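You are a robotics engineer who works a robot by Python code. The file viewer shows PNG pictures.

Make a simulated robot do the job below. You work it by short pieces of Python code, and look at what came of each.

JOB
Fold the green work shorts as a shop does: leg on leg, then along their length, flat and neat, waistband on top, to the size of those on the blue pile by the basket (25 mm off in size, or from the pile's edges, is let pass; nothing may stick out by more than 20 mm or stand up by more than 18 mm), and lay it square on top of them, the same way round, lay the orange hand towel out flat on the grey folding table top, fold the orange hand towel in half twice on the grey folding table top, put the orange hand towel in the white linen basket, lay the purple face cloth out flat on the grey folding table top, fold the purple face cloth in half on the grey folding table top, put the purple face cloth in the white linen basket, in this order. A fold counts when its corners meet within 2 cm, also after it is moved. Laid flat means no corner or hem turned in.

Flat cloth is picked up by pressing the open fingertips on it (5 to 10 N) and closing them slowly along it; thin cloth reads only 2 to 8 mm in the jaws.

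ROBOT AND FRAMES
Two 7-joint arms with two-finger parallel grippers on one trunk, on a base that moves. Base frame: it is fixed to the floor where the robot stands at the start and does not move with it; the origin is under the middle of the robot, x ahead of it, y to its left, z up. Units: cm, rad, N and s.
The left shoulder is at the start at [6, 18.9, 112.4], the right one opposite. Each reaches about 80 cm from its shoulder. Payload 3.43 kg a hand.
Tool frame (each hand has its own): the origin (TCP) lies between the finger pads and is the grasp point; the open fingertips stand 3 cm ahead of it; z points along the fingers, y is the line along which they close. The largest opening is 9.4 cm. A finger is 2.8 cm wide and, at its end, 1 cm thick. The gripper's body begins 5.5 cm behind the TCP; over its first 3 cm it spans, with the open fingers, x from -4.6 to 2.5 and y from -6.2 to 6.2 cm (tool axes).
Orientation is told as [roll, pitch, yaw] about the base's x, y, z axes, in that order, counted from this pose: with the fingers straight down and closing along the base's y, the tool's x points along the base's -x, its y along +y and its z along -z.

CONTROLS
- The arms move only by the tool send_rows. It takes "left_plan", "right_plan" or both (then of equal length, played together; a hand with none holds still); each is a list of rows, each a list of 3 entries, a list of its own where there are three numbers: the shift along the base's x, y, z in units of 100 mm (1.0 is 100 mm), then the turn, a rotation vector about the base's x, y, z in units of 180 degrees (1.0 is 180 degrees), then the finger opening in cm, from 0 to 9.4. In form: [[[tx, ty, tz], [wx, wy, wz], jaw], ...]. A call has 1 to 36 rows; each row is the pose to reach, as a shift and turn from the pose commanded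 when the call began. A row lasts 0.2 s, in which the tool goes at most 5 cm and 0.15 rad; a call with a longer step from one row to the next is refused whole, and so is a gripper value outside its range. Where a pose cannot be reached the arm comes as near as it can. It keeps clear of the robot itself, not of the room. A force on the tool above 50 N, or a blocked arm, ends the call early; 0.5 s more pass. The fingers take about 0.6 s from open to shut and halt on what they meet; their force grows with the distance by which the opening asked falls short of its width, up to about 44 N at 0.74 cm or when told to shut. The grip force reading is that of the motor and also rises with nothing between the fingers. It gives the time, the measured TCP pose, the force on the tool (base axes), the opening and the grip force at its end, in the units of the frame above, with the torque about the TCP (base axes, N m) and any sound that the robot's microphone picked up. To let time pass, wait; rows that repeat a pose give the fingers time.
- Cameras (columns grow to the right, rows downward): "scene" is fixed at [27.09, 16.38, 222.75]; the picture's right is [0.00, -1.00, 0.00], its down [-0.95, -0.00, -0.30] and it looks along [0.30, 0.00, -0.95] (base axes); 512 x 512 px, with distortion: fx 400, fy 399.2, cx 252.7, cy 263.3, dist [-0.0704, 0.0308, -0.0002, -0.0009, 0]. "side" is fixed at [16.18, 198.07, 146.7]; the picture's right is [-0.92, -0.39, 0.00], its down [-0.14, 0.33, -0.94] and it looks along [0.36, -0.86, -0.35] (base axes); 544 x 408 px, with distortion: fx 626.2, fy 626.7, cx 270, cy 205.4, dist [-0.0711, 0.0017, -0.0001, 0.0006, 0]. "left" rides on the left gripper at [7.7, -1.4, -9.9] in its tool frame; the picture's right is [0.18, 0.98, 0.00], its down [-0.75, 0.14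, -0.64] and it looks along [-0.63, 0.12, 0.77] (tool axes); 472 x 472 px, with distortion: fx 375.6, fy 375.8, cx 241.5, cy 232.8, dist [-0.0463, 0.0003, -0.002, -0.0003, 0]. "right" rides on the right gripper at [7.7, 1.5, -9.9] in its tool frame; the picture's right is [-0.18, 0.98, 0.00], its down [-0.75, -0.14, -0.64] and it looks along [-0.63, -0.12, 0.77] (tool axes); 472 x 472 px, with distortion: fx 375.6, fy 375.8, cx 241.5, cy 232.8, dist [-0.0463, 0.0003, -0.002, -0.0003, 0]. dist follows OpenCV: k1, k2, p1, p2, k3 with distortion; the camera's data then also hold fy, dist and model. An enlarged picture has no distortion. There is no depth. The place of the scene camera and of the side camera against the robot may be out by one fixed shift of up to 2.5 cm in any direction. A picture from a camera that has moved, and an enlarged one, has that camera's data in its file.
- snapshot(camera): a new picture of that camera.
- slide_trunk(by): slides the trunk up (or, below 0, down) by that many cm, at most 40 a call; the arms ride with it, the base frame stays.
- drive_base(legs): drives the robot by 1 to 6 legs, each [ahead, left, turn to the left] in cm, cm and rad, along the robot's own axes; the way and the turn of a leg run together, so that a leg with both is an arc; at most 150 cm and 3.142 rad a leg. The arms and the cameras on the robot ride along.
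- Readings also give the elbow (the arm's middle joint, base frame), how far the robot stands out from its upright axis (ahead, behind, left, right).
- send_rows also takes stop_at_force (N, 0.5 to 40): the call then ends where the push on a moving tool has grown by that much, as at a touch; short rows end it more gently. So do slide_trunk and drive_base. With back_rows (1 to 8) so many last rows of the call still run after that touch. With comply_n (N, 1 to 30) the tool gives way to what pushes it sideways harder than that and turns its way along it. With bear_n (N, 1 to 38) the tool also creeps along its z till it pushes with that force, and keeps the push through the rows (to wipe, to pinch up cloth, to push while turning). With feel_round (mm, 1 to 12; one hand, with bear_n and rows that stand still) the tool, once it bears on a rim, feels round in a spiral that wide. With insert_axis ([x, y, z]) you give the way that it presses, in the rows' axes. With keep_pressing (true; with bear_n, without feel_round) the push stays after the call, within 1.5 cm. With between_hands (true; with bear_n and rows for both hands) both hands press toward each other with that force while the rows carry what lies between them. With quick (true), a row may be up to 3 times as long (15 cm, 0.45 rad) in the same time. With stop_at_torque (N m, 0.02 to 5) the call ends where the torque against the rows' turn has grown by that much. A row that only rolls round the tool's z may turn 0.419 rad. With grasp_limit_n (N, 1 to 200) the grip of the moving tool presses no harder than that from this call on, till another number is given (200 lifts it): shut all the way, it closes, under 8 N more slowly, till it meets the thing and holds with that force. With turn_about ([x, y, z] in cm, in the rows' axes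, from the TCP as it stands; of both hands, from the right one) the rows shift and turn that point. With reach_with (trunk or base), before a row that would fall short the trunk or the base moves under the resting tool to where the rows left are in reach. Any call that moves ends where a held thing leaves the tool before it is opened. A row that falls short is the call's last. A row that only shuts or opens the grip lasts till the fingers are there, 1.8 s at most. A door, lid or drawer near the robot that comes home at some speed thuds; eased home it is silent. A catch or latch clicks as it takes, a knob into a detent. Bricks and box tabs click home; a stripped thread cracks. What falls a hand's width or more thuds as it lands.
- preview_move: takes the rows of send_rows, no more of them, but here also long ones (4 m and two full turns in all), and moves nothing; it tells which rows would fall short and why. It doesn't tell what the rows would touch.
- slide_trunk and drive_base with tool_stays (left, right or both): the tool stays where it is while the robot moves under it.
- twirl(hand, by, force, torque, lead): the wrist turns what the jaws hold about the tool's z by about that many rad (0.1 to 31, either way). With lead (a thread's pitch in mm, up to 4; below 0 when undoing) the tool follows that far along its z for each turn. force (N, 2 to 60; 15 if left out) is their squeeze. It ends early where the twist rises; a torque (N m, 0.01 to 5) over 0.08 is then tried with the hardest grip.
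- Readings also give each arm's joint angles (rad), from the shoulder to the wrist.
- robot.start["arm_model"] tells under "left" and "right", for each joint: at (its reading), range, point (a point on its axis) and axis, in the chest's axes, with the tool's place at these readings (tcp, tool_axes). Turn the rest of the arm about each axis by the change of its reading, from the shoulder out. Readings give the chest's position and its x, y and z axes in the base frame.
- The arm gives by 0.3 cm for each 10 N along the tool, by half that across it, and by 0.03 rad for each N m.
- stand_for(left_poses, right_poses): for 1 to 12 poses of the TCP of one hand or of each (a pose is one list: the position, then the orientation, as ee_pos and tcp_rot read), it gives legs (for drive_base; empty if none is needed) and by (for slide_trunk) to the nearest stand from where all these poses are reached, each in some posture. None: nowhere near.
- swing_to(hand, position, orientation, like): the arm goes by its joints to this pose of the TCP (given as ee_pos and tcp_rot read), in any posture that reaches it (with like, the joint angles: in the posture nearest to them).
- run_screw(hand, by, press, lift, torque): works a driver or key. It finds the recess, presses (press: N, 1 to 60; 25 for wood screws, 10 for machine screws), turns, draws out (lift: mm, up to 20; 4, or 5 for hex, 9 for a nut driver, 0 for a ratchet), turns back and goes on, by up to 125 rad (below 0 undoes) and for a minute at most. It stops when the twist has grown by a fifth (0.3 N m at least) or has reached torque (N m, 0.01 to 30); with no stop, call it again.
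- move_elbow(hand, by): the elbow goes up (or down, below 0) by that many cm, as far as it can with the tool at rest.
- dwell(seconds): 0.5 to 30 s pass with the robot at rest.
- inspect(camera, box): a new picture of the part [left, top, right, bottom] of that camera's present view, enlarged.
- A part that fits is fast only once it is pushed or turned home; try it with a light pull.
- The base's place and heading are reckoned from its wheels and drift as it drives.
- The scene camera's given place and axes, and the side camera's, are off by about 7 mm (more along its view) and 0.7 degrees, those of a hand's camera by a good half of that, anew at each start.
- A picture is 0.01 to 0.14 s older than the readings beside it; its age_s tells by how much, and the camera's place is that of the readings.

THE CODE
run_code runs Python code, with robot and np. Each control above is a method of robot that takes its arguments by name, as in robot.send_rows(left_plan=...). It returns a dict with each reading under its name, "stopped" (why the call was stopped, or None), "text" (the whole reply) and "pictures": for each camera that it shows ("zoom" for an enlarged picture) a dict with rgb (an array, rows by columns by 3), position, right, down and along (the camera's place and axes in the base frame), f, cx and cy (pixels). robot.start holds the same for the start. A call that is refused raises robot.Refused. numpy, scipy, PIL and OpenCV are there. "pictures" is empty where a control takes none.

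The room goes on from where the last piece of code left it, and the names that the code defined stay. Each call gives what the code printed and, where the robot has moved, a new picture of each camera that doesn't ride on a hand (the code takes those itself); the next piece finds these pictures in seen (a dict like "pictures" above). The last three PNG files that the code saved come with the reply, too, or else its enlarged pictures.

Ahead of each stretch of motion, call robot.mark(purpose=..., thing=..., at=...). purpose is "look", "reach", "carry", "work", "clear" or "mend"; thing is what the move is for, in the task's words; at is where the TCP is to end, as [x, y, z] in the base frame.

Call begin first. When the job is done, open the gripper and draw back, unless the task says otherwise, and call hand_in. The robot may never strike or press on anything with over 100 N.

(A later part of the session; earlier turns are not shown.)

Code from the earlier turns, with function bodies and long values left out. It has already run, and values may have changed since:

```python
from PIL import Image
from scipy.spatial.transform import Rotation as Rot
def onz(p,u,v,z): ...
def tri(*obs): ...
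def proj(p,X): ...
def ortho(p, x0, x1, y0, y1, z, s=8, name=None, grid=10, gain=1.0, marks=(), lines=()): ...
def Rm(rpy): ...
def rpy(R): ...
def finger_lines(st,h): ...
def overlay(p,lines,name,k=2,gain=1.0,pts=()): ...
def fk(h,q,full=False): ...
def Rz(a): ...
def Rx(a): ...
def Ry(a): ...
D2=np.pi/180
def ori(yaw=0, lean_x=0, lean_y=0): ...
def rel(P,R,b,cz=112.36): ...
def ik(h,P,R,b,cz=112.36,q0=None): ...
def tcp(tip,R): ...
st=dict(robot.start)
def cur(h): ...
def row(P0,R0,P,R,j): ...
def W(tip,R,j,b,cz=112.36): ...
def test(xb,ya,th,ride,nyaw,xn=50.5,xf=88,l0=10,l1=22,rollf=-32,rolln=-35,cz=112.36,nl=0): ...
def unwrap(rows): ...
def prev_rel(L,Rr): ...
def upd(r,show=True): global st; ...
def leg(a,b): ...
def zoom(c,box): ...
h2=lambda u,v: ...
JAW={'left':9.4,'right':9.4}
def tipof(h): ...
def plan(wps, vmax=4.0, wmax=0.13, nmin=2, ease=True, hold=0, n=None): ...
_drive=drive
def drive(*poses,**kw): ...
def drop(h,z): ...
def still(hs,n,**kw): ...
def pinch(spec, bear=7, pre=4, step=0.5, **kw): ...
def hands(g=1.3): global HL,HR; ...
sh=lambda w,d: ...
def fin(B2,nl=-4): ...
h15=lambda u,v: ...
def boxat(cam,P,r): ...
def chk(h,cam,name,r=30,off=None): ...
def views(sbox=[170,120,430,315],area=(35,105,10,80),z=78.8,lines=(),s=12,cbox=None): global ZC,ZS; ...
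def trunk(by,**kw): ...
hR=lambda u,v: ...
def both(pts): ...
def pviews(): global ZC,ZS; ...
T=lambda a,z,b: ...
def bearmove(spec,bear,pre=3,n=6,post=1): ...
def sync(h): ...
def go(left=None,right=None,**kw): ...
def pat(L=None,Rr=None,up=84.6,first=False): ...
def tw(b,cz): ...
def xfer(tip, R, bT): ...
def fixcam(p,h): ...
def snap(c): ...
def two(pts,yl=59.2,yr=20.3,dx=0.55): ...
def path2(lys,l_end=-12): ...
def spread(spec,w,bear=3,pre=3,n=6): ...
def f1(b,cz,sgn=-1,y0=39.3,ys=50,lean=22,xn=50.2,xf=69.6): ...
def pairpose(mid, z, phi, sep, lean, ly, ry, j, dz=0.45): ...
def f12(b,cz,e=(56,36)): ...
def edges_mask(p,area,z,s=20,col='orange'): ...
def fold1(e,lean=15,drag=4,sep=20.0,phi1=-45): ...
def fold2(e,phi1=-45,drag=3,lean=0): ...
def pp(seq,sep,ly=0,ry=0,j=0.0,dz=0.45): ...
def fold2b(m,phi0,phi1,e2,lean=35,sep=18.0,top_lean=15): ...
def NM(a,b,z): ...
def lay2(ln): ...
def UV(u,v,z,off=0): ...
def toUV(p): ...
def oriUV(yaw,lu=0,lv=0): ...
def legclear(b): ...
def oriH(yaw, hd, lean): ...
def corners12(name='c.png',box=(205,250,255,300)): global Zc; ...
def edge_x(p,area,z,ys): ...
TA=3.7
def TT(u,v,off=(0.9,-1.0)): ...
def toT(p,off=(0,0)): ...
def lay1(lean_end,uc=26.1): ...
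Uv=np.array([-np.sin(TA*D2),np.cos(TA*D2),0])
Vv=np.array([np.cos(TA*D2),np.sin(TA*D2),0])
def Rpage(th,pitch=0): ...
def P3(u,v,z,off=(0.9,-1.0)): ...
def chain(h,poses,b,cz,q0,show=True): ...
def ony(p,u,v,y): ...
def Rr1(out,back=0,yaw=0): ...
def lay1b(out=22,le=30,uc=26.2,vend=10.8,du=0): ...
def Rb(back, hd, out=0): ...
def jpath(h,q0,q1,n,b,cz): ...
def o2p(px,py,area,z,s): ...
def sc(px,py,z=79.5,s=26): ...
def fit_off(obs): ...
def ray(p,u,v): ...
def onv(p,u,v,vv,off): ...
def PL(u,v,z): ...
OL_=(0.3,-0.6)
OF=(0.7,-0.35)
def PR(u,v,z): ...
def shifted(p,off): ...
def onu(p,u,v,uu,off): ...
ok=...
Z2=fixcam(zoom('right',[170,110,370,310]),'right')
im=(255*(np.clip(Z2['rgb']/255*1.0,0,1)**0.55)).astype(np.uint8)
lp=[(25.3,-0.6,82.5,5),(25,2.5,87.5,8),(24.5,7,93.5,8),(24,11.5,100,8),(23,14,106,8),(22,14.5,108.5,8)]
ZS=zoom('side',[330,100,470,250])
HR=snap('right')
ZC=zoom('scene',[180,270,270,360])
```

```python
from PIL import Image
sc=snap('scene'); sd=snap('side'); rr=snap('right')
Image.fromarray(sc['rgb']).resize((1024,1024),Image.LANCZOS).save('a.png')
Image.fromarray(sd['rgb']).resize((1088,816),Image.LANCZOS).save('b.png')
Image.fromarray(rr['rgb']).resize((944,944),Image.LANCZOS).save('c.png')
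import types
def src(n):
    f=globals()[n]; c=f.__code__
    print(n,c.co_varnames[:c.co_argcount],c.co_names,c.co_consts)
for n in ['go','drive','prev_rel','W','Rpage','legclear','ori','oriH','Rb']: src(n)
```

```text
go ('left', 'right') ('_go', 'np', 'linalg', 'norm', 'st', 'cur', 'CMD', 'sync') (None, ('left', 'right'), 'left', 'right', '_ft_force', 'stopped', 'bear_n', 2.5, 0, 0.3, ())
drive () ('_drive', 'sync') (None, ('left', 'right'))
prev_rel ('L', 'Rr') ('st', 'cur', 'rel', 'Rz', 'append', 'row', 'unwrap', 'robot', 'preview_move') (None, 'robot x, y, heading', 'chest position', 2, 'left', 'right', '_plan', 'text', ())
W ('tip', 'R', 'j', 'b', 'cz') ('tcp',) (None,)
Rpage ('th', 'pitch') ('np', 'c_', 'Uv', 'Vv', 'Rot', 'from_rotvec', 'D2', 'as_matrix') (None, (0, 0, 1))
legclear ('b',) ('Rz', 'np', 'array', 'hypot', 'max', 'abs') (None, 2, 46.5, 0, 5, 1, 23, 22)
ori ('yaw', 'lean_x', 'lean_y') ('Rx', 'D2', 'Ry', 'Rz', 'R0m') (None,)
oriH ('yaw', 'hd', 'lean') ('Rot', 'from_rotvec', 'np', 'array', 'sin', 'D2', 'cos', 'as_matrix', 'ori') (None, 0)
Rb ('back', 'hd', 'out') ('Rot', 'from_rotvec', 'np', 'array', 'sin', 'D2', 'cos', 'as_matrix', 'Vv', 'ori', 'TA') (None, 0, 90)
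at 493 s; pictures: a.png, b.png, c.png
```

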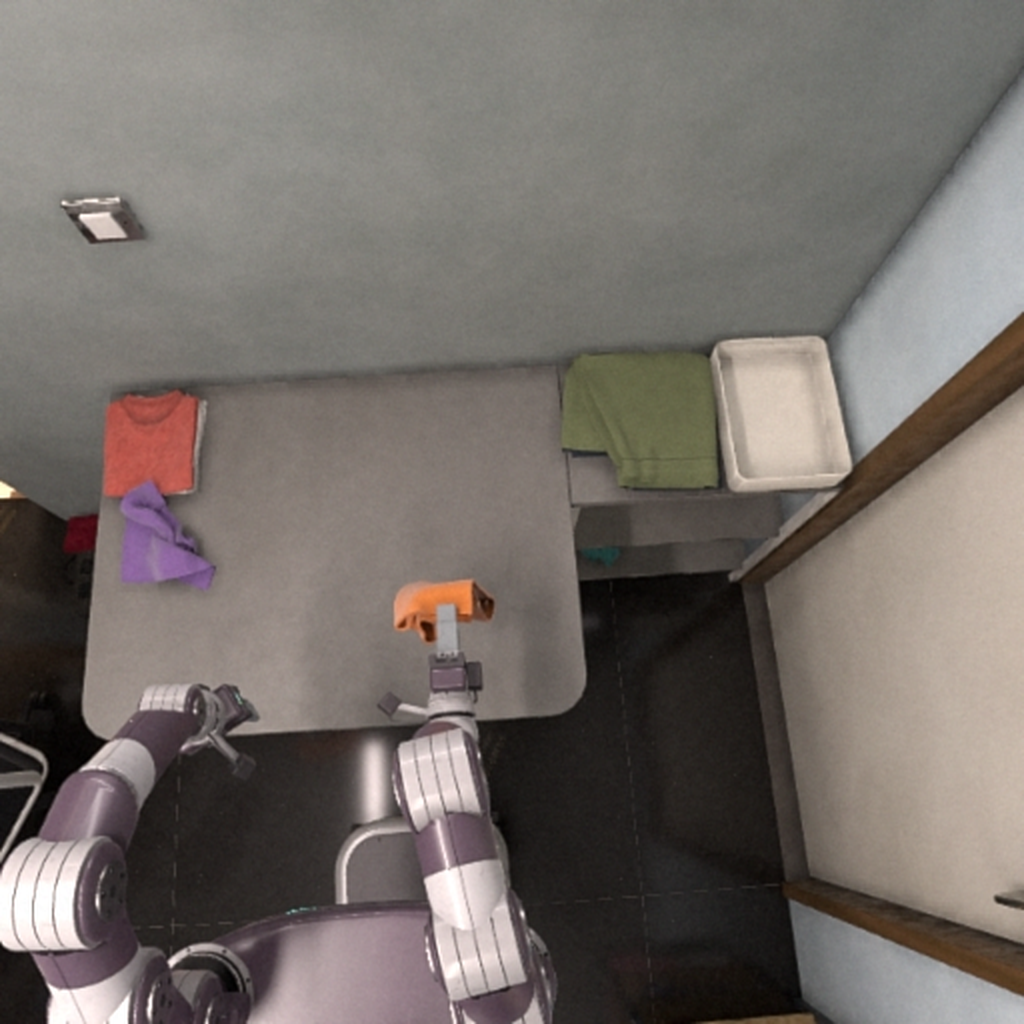

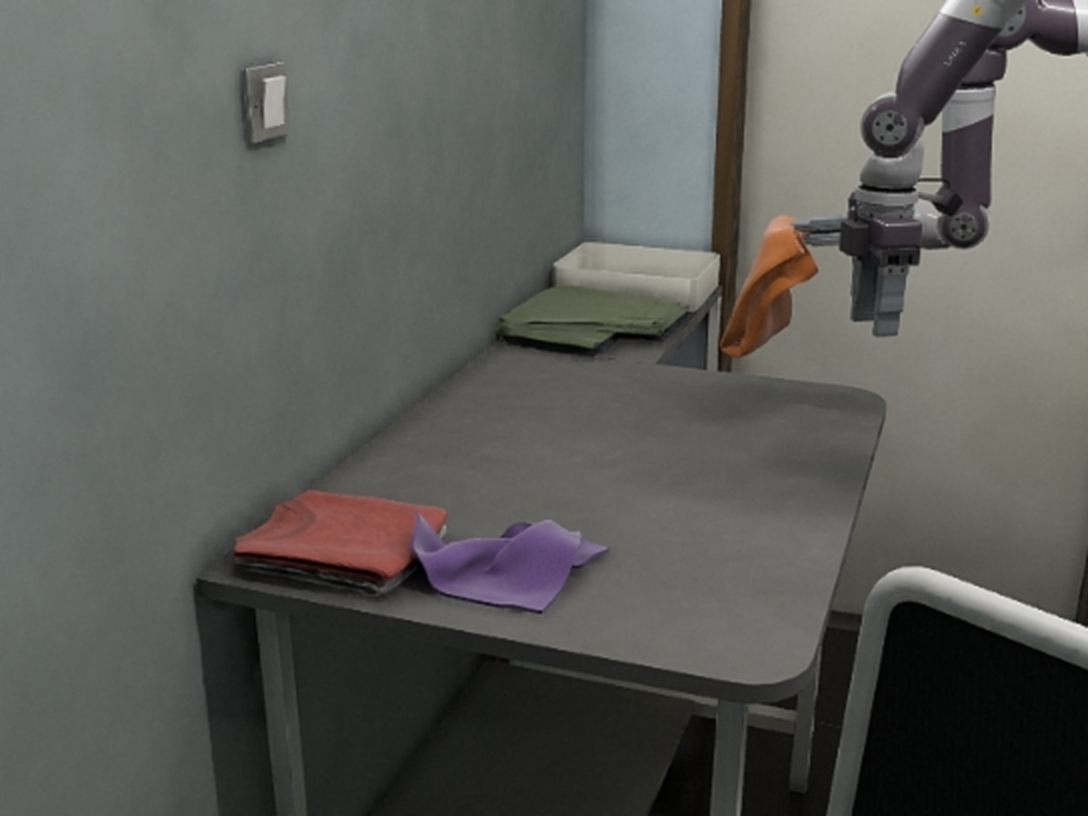

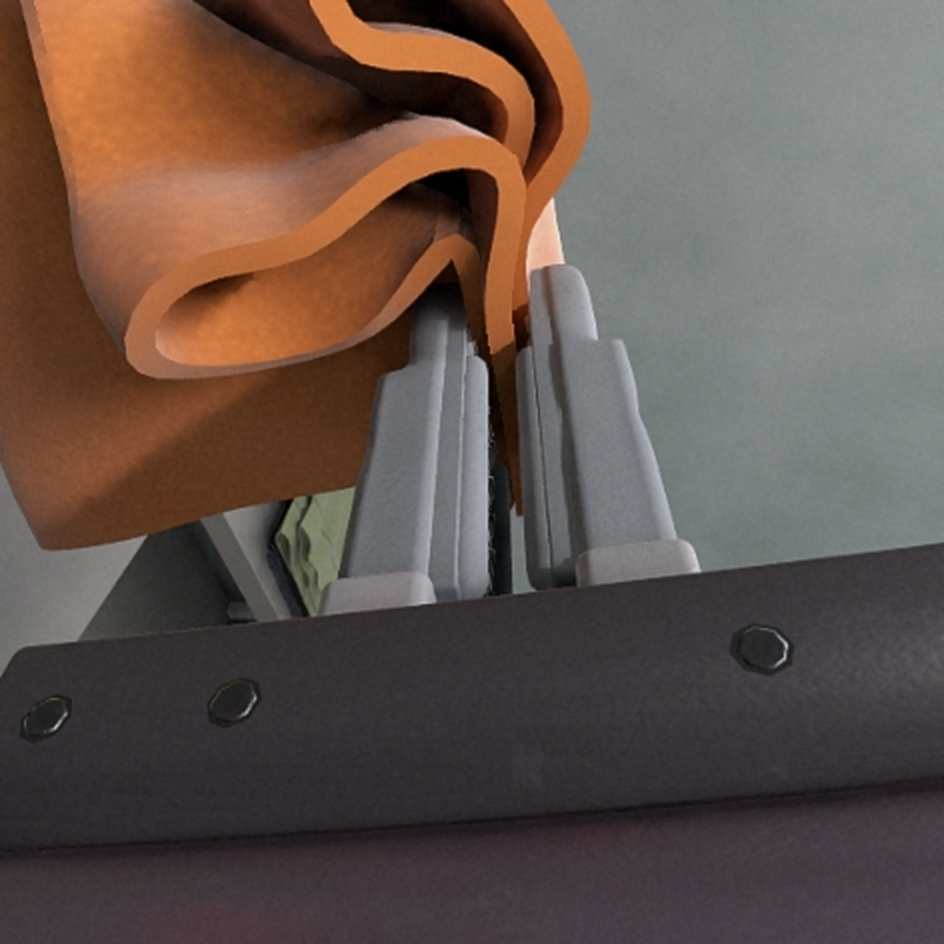

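```python
za=zoom('scene',[180,270,260,350]); zb=zoom('side',[340,90,440,190])
print(za['rgb'].shape, zb['rgb'].shape)
L=finger_lines(st,'right')
overlay(za,L,'a.png',k=1); overlay(zb,L,'b.png',k=1)
print(OF,OL_,TA,Uv,Vv)
print(cur('right'),tipof('right'),JAW)
```

```text
(512, 512, 3) (410, 544, 3)
(0.7, -0.35) (0.3, -0.6) 3.7 [-0.06  1.    0.  ] [1.   0.06 0.  ]
(array([ 49.16,  23.98, 108.5 ]), array([[-0.06,  0.14,  0.99],
       [ 1.  ,  0.01,  0.06],
       [ 0.  ,  0.99, -0.14]])) [ 52.12  24.15 108.07] {'left': 5.0, 'right': 0.0}
at 493 s; pictures: a.png, b.png
```

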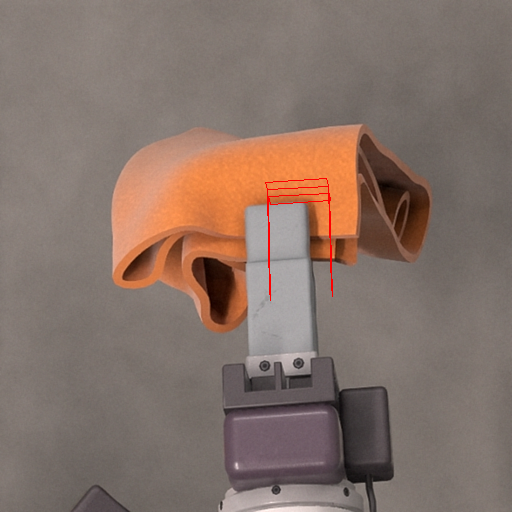

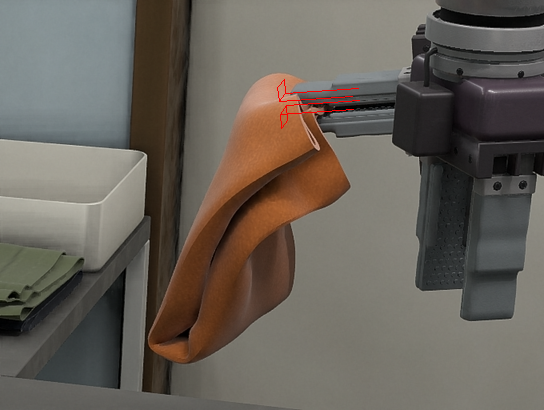

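```python
try:
    print(tri((za,195,130),(zb,152,345)))
    print(tri((za,415,258),(zb,288,292)))
    print(tri((za,120,283),(zb,316,148)))
    print(tri((za,222,330),(zb,348,187)))
except Exception as e: print(e)
b=(38,-23.4,3*D2)
for p in [(-4.39,35.1,.064),(5,5,.06),(12,-18,.055),(20,-23.4,.052),b]: print(p,legclear(p))
import dis
dis.dis(_drive)
```

```text
(array([60.96, 26.21, 86.56]), [5.22, 3.5])
(array([54.77,  9.22, 85.1 ]), [10.13, 4.99])
(array([51.25, 21.62, 98.58]), [12.09, 6.04])
(array([49.68, 16.01, 94.24]), [13.03, 6.35])
(-4.39, 35.1, 0.064) 26.218994366593165
(5, 5, 0.06) 16.425322407310972
(12, -18, 0.055) 10.712194228319703
(20, -23.4, 0.052) 5.01778348123798
(38, -23.4, 0.05235987755982989) 3.9162231589648755
 20           RESUME                   0

 21           LOAD_GLOBAL              0 (st)
              LOAD_CONST               1 ('robot x, y, heading')
              BINARY_SUBSCR
              STORE_FAST               2 (a)
              BUILD_LIST               0
              STORE_FAST               3 (legs)

 22           LOAD_FAST                0 (poses)
              GET_ITER
      L1:     FOR_ITER                51 (to L2)
              STORE_FAST               4 (p)

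 23           LOAD_FAST                4 (p)
              LOAD_CONST               2 (0)
              BINARY_SUBSCR
              LOAD_FAST                4 (p)
              LOAD_CONST               3 (1)
              BINARY_SUBSCR
              LOAD_FAST                4 (p)
              LOAD_CONST               4 (2)
              BINARY_SUBSCR
              LOAD_GLOBAL              2 (D2)
              BINARY_OP                5 (*)
              BUILD_TUPLE              3
              STORE_FAST_LOAD_FAST    83 (b, legs)
              LOAD_ATTR                5 (append + NULL|self)
              LOAD_GLOBAL              7 (leg + NULL)
              LOAD_FAST_LOAD_FAST     37 (a, b)
              CALL                     2
              CALL                     1
              POP_TOP
              LOAD_FAST                5 (b)
              STORE_FAST               2 (a)
              JUMP_BACKWARD           53 (to L1)

 22   L2:     END_FOR
              POP_TOP

 24           LOAD_GLOBAL              9 (upd + NULL)
              LOAD_GLOBAL             10 (robot)
              LOAD_ATTR               12 (drive_base)
              PUSH_NULL
              LOAD_CONST               6 (())
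              LOAD_CONST               5 ('legs')
              LOAD_FAST                3 (legs)
              BUILD_MAP                1
              LOAD_FAST                1 (kw)
              DICT_MERGE               1
              CALL_FUNCTION_EX         1
              CALL                     1
              RETURN_VALUE
at 493 s; pictures: none, as the robot has not moved
```

```python
print(onz(za,120,283,106), onz(za,278,205,109), onz(za,195,130,90), onz(za,415,258,90), onz(za,222,330,103))
print(ony(zb,316,148,31), ony(zb,152,345,28), ony(zb,288,292,18), ony(zb,290,92,26))
for p in (za,zb): print({k:v for k,v in p.items() if k!='rgb'})
dis.dis(tri)
```

```text
[ 48.21  32.43 106.  ] [ 51.27  24.97 109.  ] [59.39 30.97 90.  ] [52.48 19.09 90.  ] [ 46.52  27.92 103.  ]
[ 48.25  31.   106.78] [59.44 28.   90.71] [52.   18.   92.76] [ 51.27  26.   109.3 ]
{'position': array([ 27.11,  16.38, 222.75]), 'right': array([ 0., -1.,  0.]), 'down': array([-0.95, -0.  , -0.3 ]), 'along': array([ 0.3 ,  0.  , -0.95]), 'f': 2539.0, 'cx': 464.7, 'cy': -42.7, 'age_s': 0.078}
{'position': array([ 16.19, 198.07, 146.7 ]), 'right': array([-0.92, -0.39,  0.  ]), 'down': array([-0.14,  0.33, -0.94]), 'along': array([ 0.36, -0.86, -0.35]), 'f': 2547.0, 'cx': -218.8, 'cy': 472.3, 'age_s': 0.088}
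  15            RESUME                   0

  16            LOAD_GLOBAL              0 (np)
                LOAD_ATTR                3 (zeros + NULL|self)
                LOAD_CONST               1 ((3, 3))
                CALL                     1
                STORE_FAST               1 (A)
                LOAD_GLOBAL              0 (np)
                LOAD_ATTR                3 (zeros + NULL|self)
                LOAD_CONST               2 (3)
                CALL                     1
                STORE_FAST_LOAD_FAST    32 (b, obs)
                GET_ITER
                LOAD_FAST_AND_CLEAR      3 (o)
                SWAP                     2
        L1:     BUILD_LIST               0
                SWAP                     2
                GET_ITER
        L2:     FOR_ITER                11 (to L3)
                STORE_FAST               3 (o)
                LOAD_GLOBAL              5 (ray + NULL)
                LOAD_FAST                3 (o)
                CALL_FUNCTION_EX         0
                LIST_APPEND              2
                JUMP_BACKWARD           13 (to L2)
        L3:     END_FOR
                POP_TOP
        L4:     STORE_FAST               4 (R)
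                STORE_FAST               3 (o)

  17            LOAD_FAST                4 (R)
                GET_ITER
        L5:     FOR_ITER                58 (to L6)
                UNPACK_SEQUENCE          2
                STORE_FAST_STORE_FAST   53 (o, d)

  18            LOAD_GLOBAL              0 (np)
                LOAD_ATTR                7 (eye + NULL|self)
                LOAD_CONST               2 (3)
                CALL                     1
                LOAD_GLOBAL              0 (np)
                LOAD_ATTR                9 (outer + NULL|self)
                LOAD_FAST_LOAD_FAST     85 (d, d)
                CALL                     2
                BINARY_OP               10 (-)
                STORE_FAST_LOAD_FAST    97 (M, A)
                LOAD_FAST                6 (M)
                BINARY_OP               13 (+=)
                STORE_FAST_LOAD_FAST    18 (A, b)
                LOAD_FAST_LOAD_FAST     99 (M, o)
                BINARY_OP                4 (@)
                BINARY_OP               13 (+=)
                STORE_FAST               2 (b)
                JUMP_BACKWARD           60 (to L5)

  17    L6:     END_FOR
                POP_TOP

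  19            LOAD_GLOBAL              0 (np)
                LOAD_ATTR               10 (linalg)
                LOAD_ATTR               13 (solve + NULL|self)
                LOAD_FAST_LOAD_FAST     18 (A, b)
                CALL                     2
                STORE_FAST               7 (X)

  20            LOAD_FAST                7 (X)
                LOAD_ATTR               15 (round + NULL|self)
                LOAD_CONST               3 (2)
                CALL                     1
                LOAD_FAST                4 (R)
                GET_ITER
                LOAD_FAST_AND_CLEAR      3 (o)
                LOAD_FAST_AND_CLEAR      5 (d)
                SWAP                     3
        L7:     BUILD_LIST               0
                SWAP                     2
                GET_ITER
        L8:     FOR_ITER                77 (to L9)
                UNPACK_SEQUENCE          2
                STORE_FAST_STORE_FAST   53 (o, d)
                LOAD_GLOBAL             15 (round + NULL)
                LOAD_GLOBAL             17 (float + NULL)
                LOAD_GLOBAL              0 (np)
                LOAD_ATTR               10 (linalg)
                LOAD_ATTR               19 (norm + NULL|self)
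                LOAD_GLOBAL              0 (np)
                LOAD_ATTR               21 (cross + NULL|self)
                LOAD_FAST_LOAD_FAST    115 (X, o)
                BINARY_OP               10 (-)
                LOAD_FAST                5 (d)
                CALL                     2
                CALL                     1
                CALL                     1
                LOAD_CONST               3 (2)
                CALL                     2
                LIST_APPEND              2
                JUMP_BACKWARD           79 (to L8)
        L9:     END_FOR
                POP_TOP
       L10:     SWAP                     3
                STORE_FAST               5 (d)
                STORE_FAST               3 (o)
                BUILD_TUPLE              2
                RETURN_VALUE

  --   L11:     SWAP                     2
                POP_TOP

  16            SWAP                     2
                STORE_FAST               3 (o)
                RERAISE                  0

  --   L12:     SWAP                     2
                POP_TOP

  20            SWAP                     3
                STORE_FAST               5 (d)
                STORE_FAST               3 (o)
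                RERAISE                  0
ExceptionTable:
  L1 to L4 -> L11 [2]
  L7 to L10 -> L12 [4]
at 493 s; pictures: none, as the robot has not moved
```

```python
def tri(*obs):
    A=np.zeros((3,3)); b=np.zeros(3); R=[]
    for o in obs:
        p,d=ray(*o); d=np.array(d,float); d/=np.linalg.norm(d); R.append((np.array(p,float),d))
        M=np.eye(3)-np.outer(d,d); A+=M; b+=M@p
    X=np.linalg.solve(A,b)
    return X.round(2),[round(float(np.linalg.norm(np.cross(X-o,d))),2) for o,d in R]
print(tri((za,195,130),(zb,152,345)),tri((za,415,258),(zb,288,292)))
path=[(-4.39,35.1,.064),(13,-23,3*D2),(37,-23.6,3*D2)]
print(min(legclear(tuple(np.array(a)+(np.array(b)-np.array(a))*t)) for a,b in zip(path[:-1],path[1:]) for t in np.linspace(0,1,20)))
robot.mark(purpose='carry',thing='orange hand towel',at=[90.5,-35.5,108.5])
drive((13,-23,3),(37,-23.6,3))
print(st['stopped'],st['robot x, y, heading'],tipof('right'),st['right_gripper_width'],tipof('left'))
```

```text
(array([58.86, 30.76, 91.64]), [0.13, 0.13]) (array([51.84, 19.02, 93.07]), [0.05, 0.05])
3.120300958254462
t 498.6 stopped: None base [37.11, -24.56, 0.046] cz [37.42, -24.36, 123.07]
  left tip [ 76.95  -5.02 104.55] rot [0.004, 0.003, 0.573] F [0.5, 0.4, 0.3] jaw 4.89 grip 0.0
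  right tip [ 93.5  -36.27 107.96] rot [1.426, 0.0, -1.525] F [-0.8, 1.6, -2.1] jaw 0.88 grip 44.7
None [37.11, -24.56, 0.046] [ 93.5  -36.27 107.96] 0.88 [ 76.95  -5.02 104.55]
at 499 s; pictures: scene, side
```

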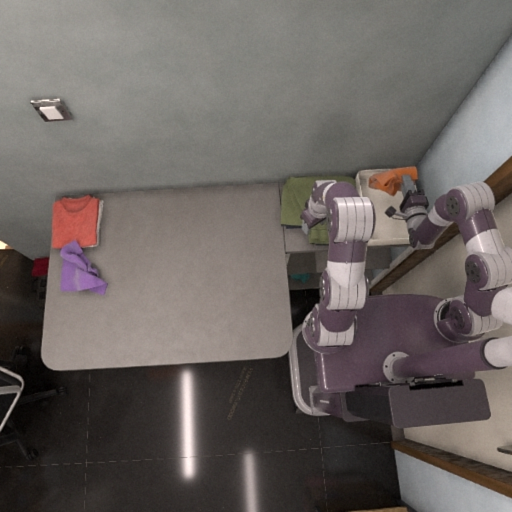

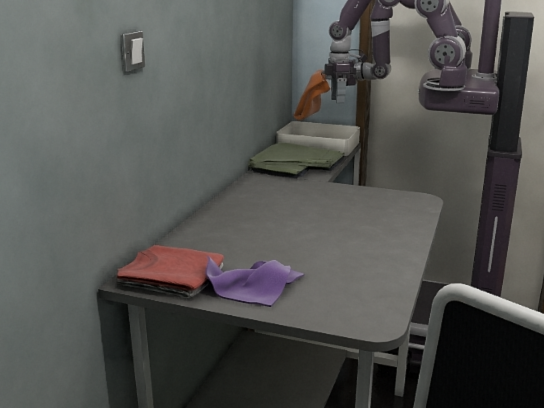

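```python
za=zoom('scene',[345,150,445,250]); zb=zoom('side',[270,55,370,165])
L=finger_lines(st,'right')
BK=[np.array([[79.9,-26.7,86],[108.1,-25.05,86],[109.4,-45.9,86],[81,-47.5,86],[79.9,-26.7,86]])]
overlay(za,L+BK,'a.png',k=2); overlay(zb,L+BK,'b.png',k=2)
print(za['rgb'].shape,zb['rgb'].shape)
lf=snap('left'); Image.fromarray(lf['rgb']).resize((944,944),Image.LANCZOS).save('c.png')
print(st['right_joint angles'])
```

```text
(512, 512, 3) (410, 544, 3)
[-0.166, 0.576, 0.641, 1.986, 0.168, -1.489, 1.581]
at 503 s; pictures: a.png, b.png, c.png
```

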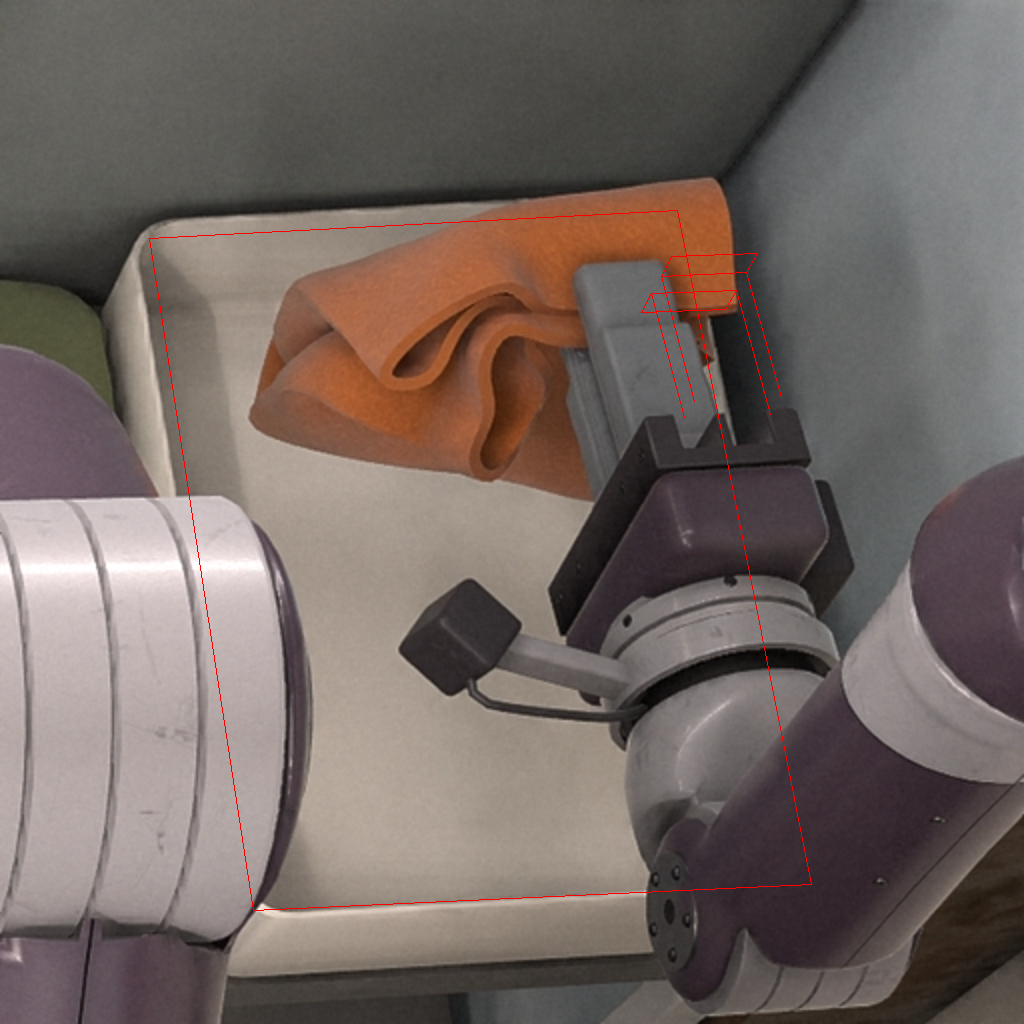

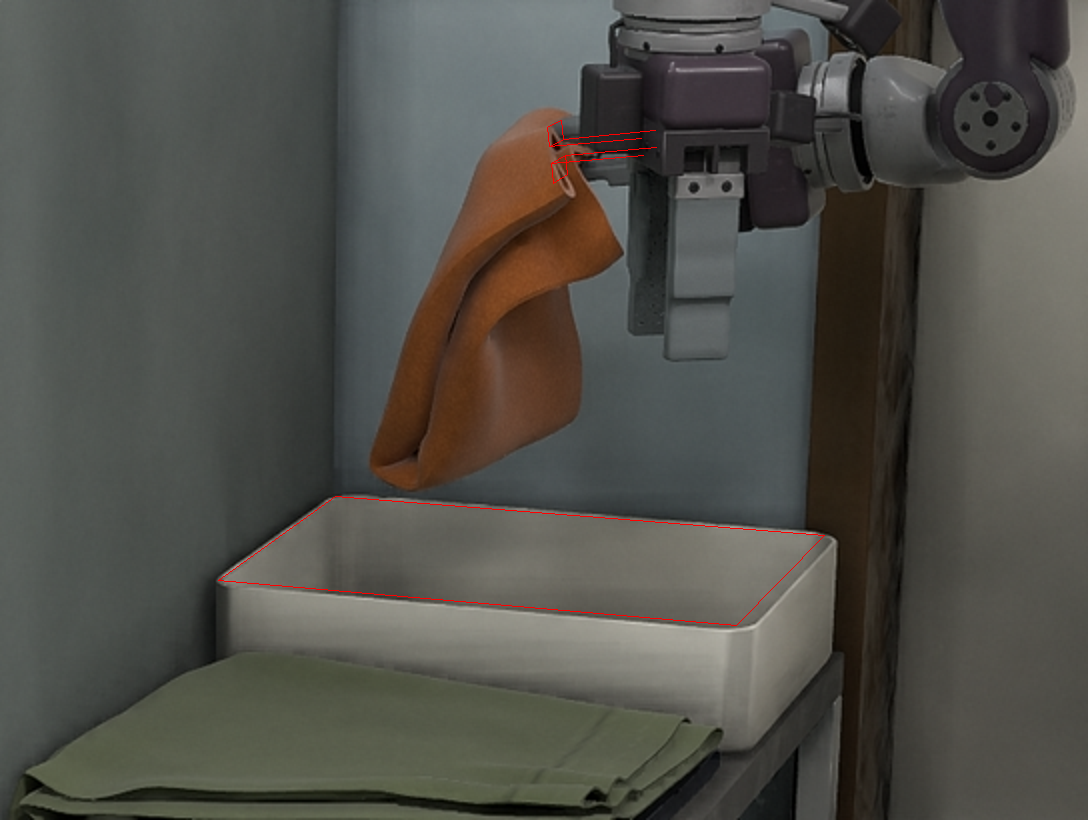

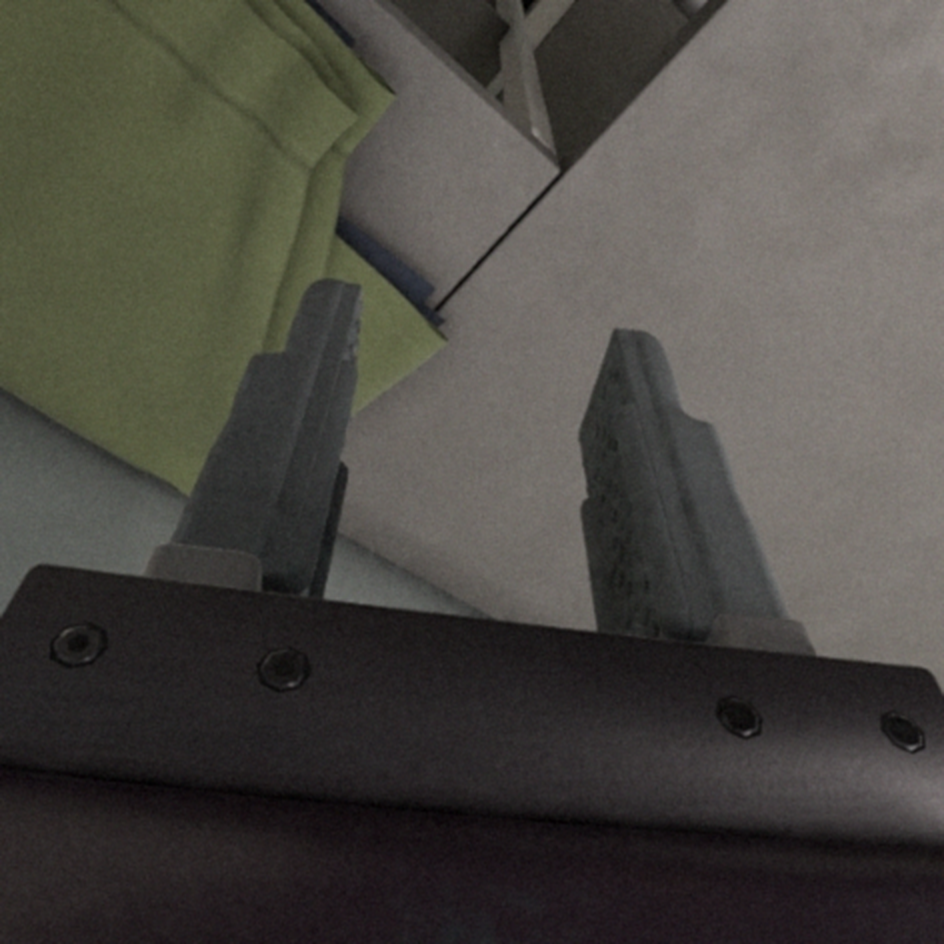

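```python
print('fingertop',onz(za,578/2,268/2,110.0),onz(za,668/2,260/2,110.0),'told',onz(za,672/2,257/2,109.4),onz(za,757/2,254/2,109.4))
print('BL',tri((za,252/2,412/2),(zb,405/2,488/2)),tri((za,272/2,345/2),(zb,372/2,465/2)))
print('BR',ony(zb,575/2,415/2,-39.5))
print('upper pair end',tri((za,392/2,385/2),(zb,572/2,195/2)),'lower',tri((za,488/2,478/2),(zb,622/2,255/2)))
for (u,v) in [(160,222),(720,185),(255,912),(135,245)]: print(onz(za,u/2,v/2,86))
print('floor far-left',onz(za,175/2,315/2,78.7))
```

```text
fingertop [ 92.82 -31.54 110.  ] [ 93.12 -34.48 110.  ] told [ 93.58 -34.89 109.4 ] [ 93.7  -37.66 109.4 ]
BL (array([ 97.86, -26.65,  91.42]), [0.26, 0.26]) (array([100.06, -27.34,  92.34]), [0.19, 0.19])
BR [ 93.06 -39.5   93.27]
upper pair end (array([ 89.54, -26.05, 107.59]), [0.32, 0.32]) lower (array([ 88.09, -30.25, 103.95]), [0.3, 0.3])
[108.79 -25.56  86.  ]
[110.52 -47.75  86.  ]
[ 79.82 -26.79  86.  ]
[107.76 -24.5   86.  ]
floor far-left [108.82 -28.07  78.7 ]
at 503 s; pictures: none, as the robot has not moved
```

```python
RLEV=np.array([[0,0,1],[1,0,0],[0,1,0.]])
def RL(hd,pitch,roll=0):
    return Rot.from_euler('ZYX',[hd,pitch,roll],degrees=True).as_matrix()@RLEV
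OB=np.array([0.65,-3.25,-0.55])
def B(x,y,z): return np.array([x,y,z])+OB
bb=tuple(st['robot x, y, heading']); cz=st['chest position'][2]
q=np.array(st['right_joint angles'])
wps=[(B(98.5,-36,101),RL(3,0,-15)),(B(99,-37,97),RL(3,0,-8)),(B(96,-38.5,93),RL(3,15,0)),(B(92,-39.5,89),RL(2,35,0)),(B(89,-39.8,85),RL(1.5,55,0)),(B(87,-40,81.8),RL(1,68,0))]
for t,R in wps:
    r=ik('right',tcp(t,R),R,bb,cz,q)
    print(r)
    q=np.array(r[0]) if isinstance(r,tuple) else np.array(r)
print(go(right=[(t,R,0.0) for t,R in wps],dry=True))
```

```text
(array([-0.04,  1.01,  0.59,  1.57,  0.03, -1.6 ,  1.31]), np.float64(2.016542271108226e-05))
(array([-0.01,  1.16,  0.57,  1.44, -0.  , -1.6 ,  1.43]), np.float64(6.329507078639634e-06))
(array([ 0.04,  1.08,  0.59,  1.59, -0.04, -1.41,  1.57]), np.float64(8.524394384881813e-06))
(array([ 0.06,  0.98,  0.55,  1.73, -0.04, -1.07,  1.56]), np.float64(1.2653202217414965e-05))
(array([ 0.05,  0.97,  0.46,  1.73, -0.03, -0.63,  1.57]), np.float64(1.6644379174782008e-05))
(array([ 0.05,  1.04,  0.39,  1.65, -0.03, -0.33,  1.58]), np.float64(1.2787964222960077e-05))
PREVIEW 15 rows: every row is in reach
None
at 503 s; pictures: scene, side
```

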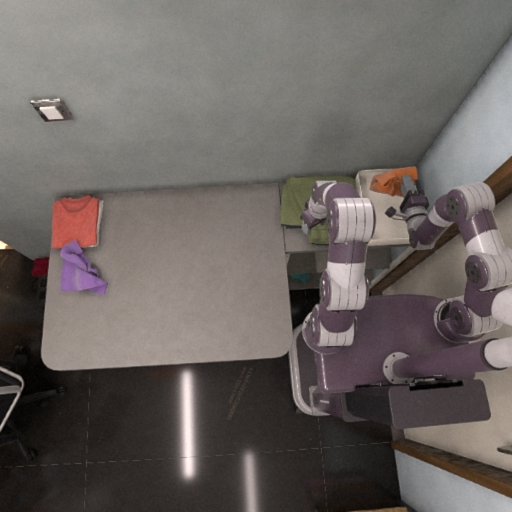

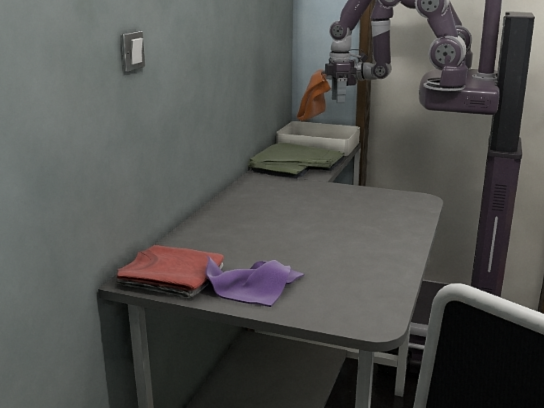

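```python
robot.mark(purpose='carry',thing='orange hand towel',at=list(B(87,-40,84.5)))
go(right=[(B(98.5,-36,101),RL(3,0,-15),0.0)],vmax=2.0,wmax=0.06,hold=2)
def bview(g=1.25,rightcam=True):
    global za,zb,rr
    za=zoom('scene',[345,155,435,255]); zb=zoom('side',[272,70,362,165])
    overlay(za,[],'a.png',k=2,gain=g); overlay(zb,[],'b.png',k=2,gain=g+.2)
    rr=snap('right'); Image.fromarray(rr['rgb']).resize((944,944),Image.LANCZOS).save('c.png')
bview()
```

```text
t 505.2 stopped: None base [37.11, -24.57, 0.046] cz [37.32, -24.35, 123.05]
  left tip [ 76.81  -5.03 104.59] rot [0.004, 0.002, 0.573] F [0.2, 0.1, 0.3] jaw 4.89 grip 0.1
  right tip [ 98.96 -39.23 100.48] rot [1.569, -0.261, -1.522] F [-1.2, 1.8, -2.0] jaw 0.88 grip 43.8
  extra {'left_mean force': [0.2, 0.35, 0.25], 'right_mean force': [-1.01, 1.73, -2.24], "right joints allow a turn about the tool's z of": [1.571, -4.189]}
at 506 s; pictures: scene, side, a.png, b.png, c.png
```

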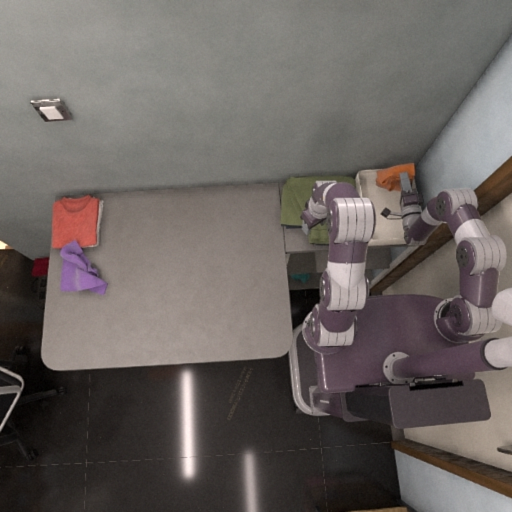

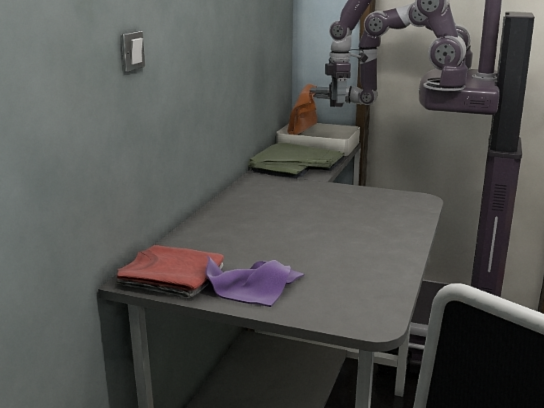

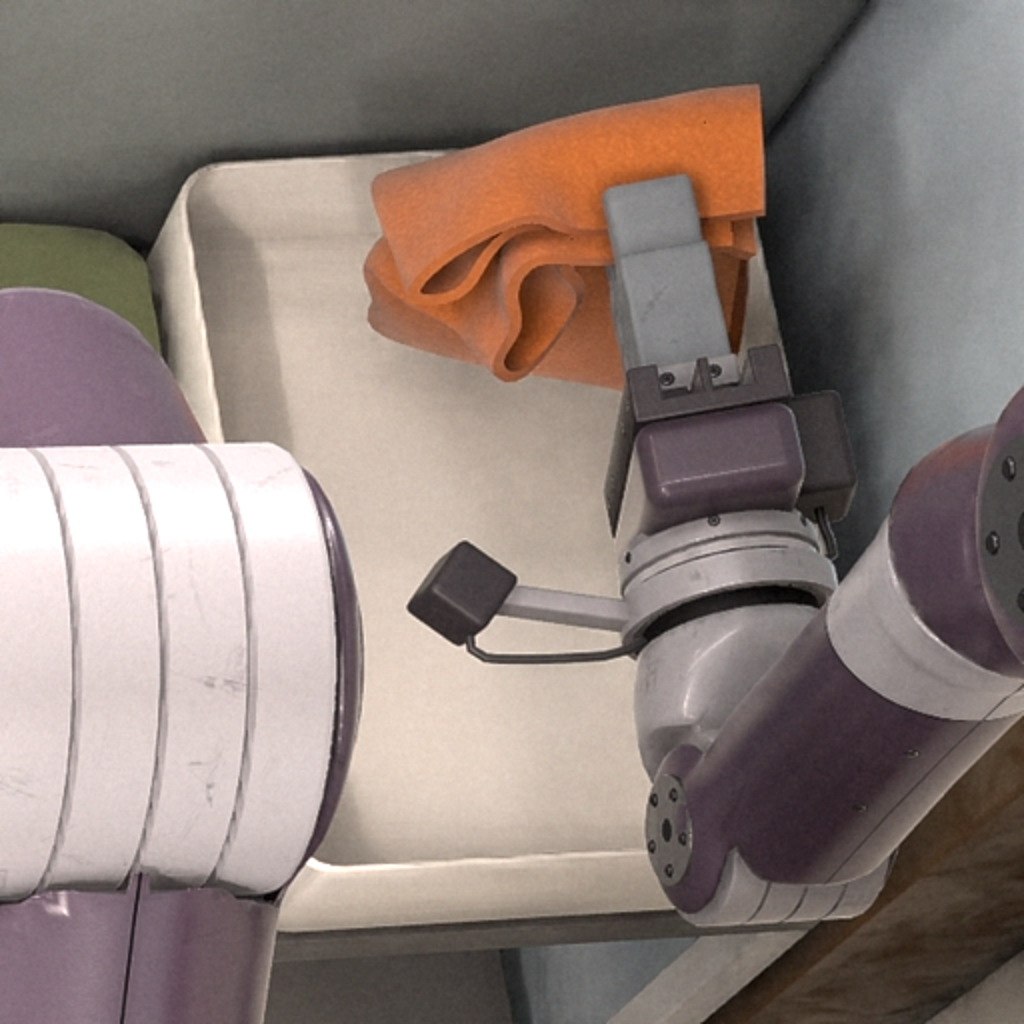

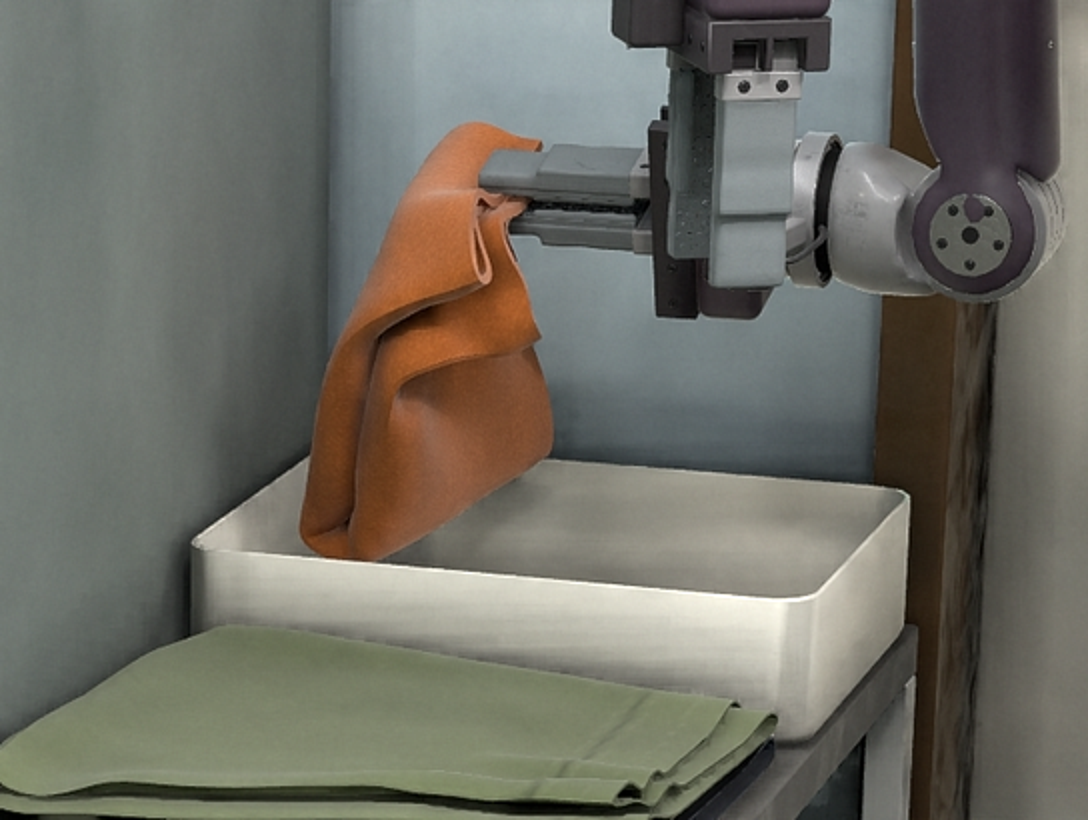

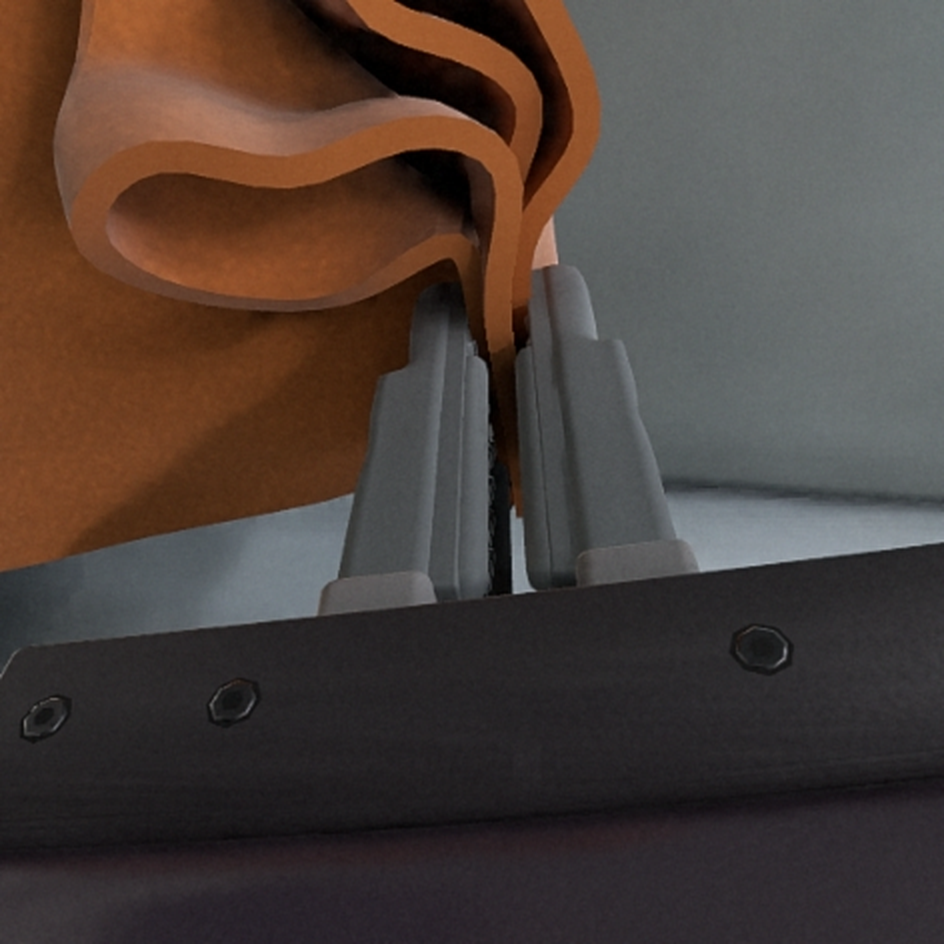

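```python
print('BL',tri((za,370/2,322/2),(zb,360/2,560/2)),tri((za,368/2,265/2),(zb,302/2,530/2)))
for y in (-42,-43,-44): print('BR',ony(zb,550/2,455/2,y), proj(za,ony(zb,550/2,455/2,y))*2 if isinstance(proj(za,[100,-40,86]),np.ndarray) else proj(za,ony(zb,550/2,455/2,y)))
print('tip',tri((za,605/2,190/2),(zb,480/2,172/2)))
```

```text
BL (array([102.67, -31.88,  84.19]), [0.32, 0.32]) (array([105.06, -31.62,  85.25]), [0.13, 0.13])
BR [ 96.52 -42.    87.44] [683.28 435.88]
BR [ 96.86 -43.    87.19] [706.48 430.95]
BR [ 97.19 -44.    86.94] [729.58 426.04]
tip (array([ 97.84, -33.99, 102.34]), [0.26, 0.26])
at 506 s; pictures: none, as the robot has not moved
```

```python
go(right=[(B(101.5,-36,98.5),RL(8,0,-13),0.0),(B(104,-36.2,96.3),RL(11,0,-9),0.0)],vmax=1.2,wmax=0.05,hold=2)
bview()
```

```text
t 507.7 stopped: None base [37.11, -24.56, 0.046] cz [37.33, -24.36, 123.05]
  left tip [ 76.8   -5.05 104.6 ] rot [0.004, 0.002, 0.573] F [0.3, 0.3, 0.3] jaw 4.89 grip 0.1
  right tip [104.52 -39.43  95.83] rot [1.574, -0.161, -1.381] F [-1.4, 1.8, -2.0] jaw 0.88 grip 44.5
  extra {'left_mean force': [0.16, 0.33, 0.29], 'right_mean force': [-1.45, 1.92, -2.34], "right joints allow a turn about the tool's z of": [1.571, -4.363]}
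at 508 s; pictures: scene, side, a.png, b.png, c.png
```

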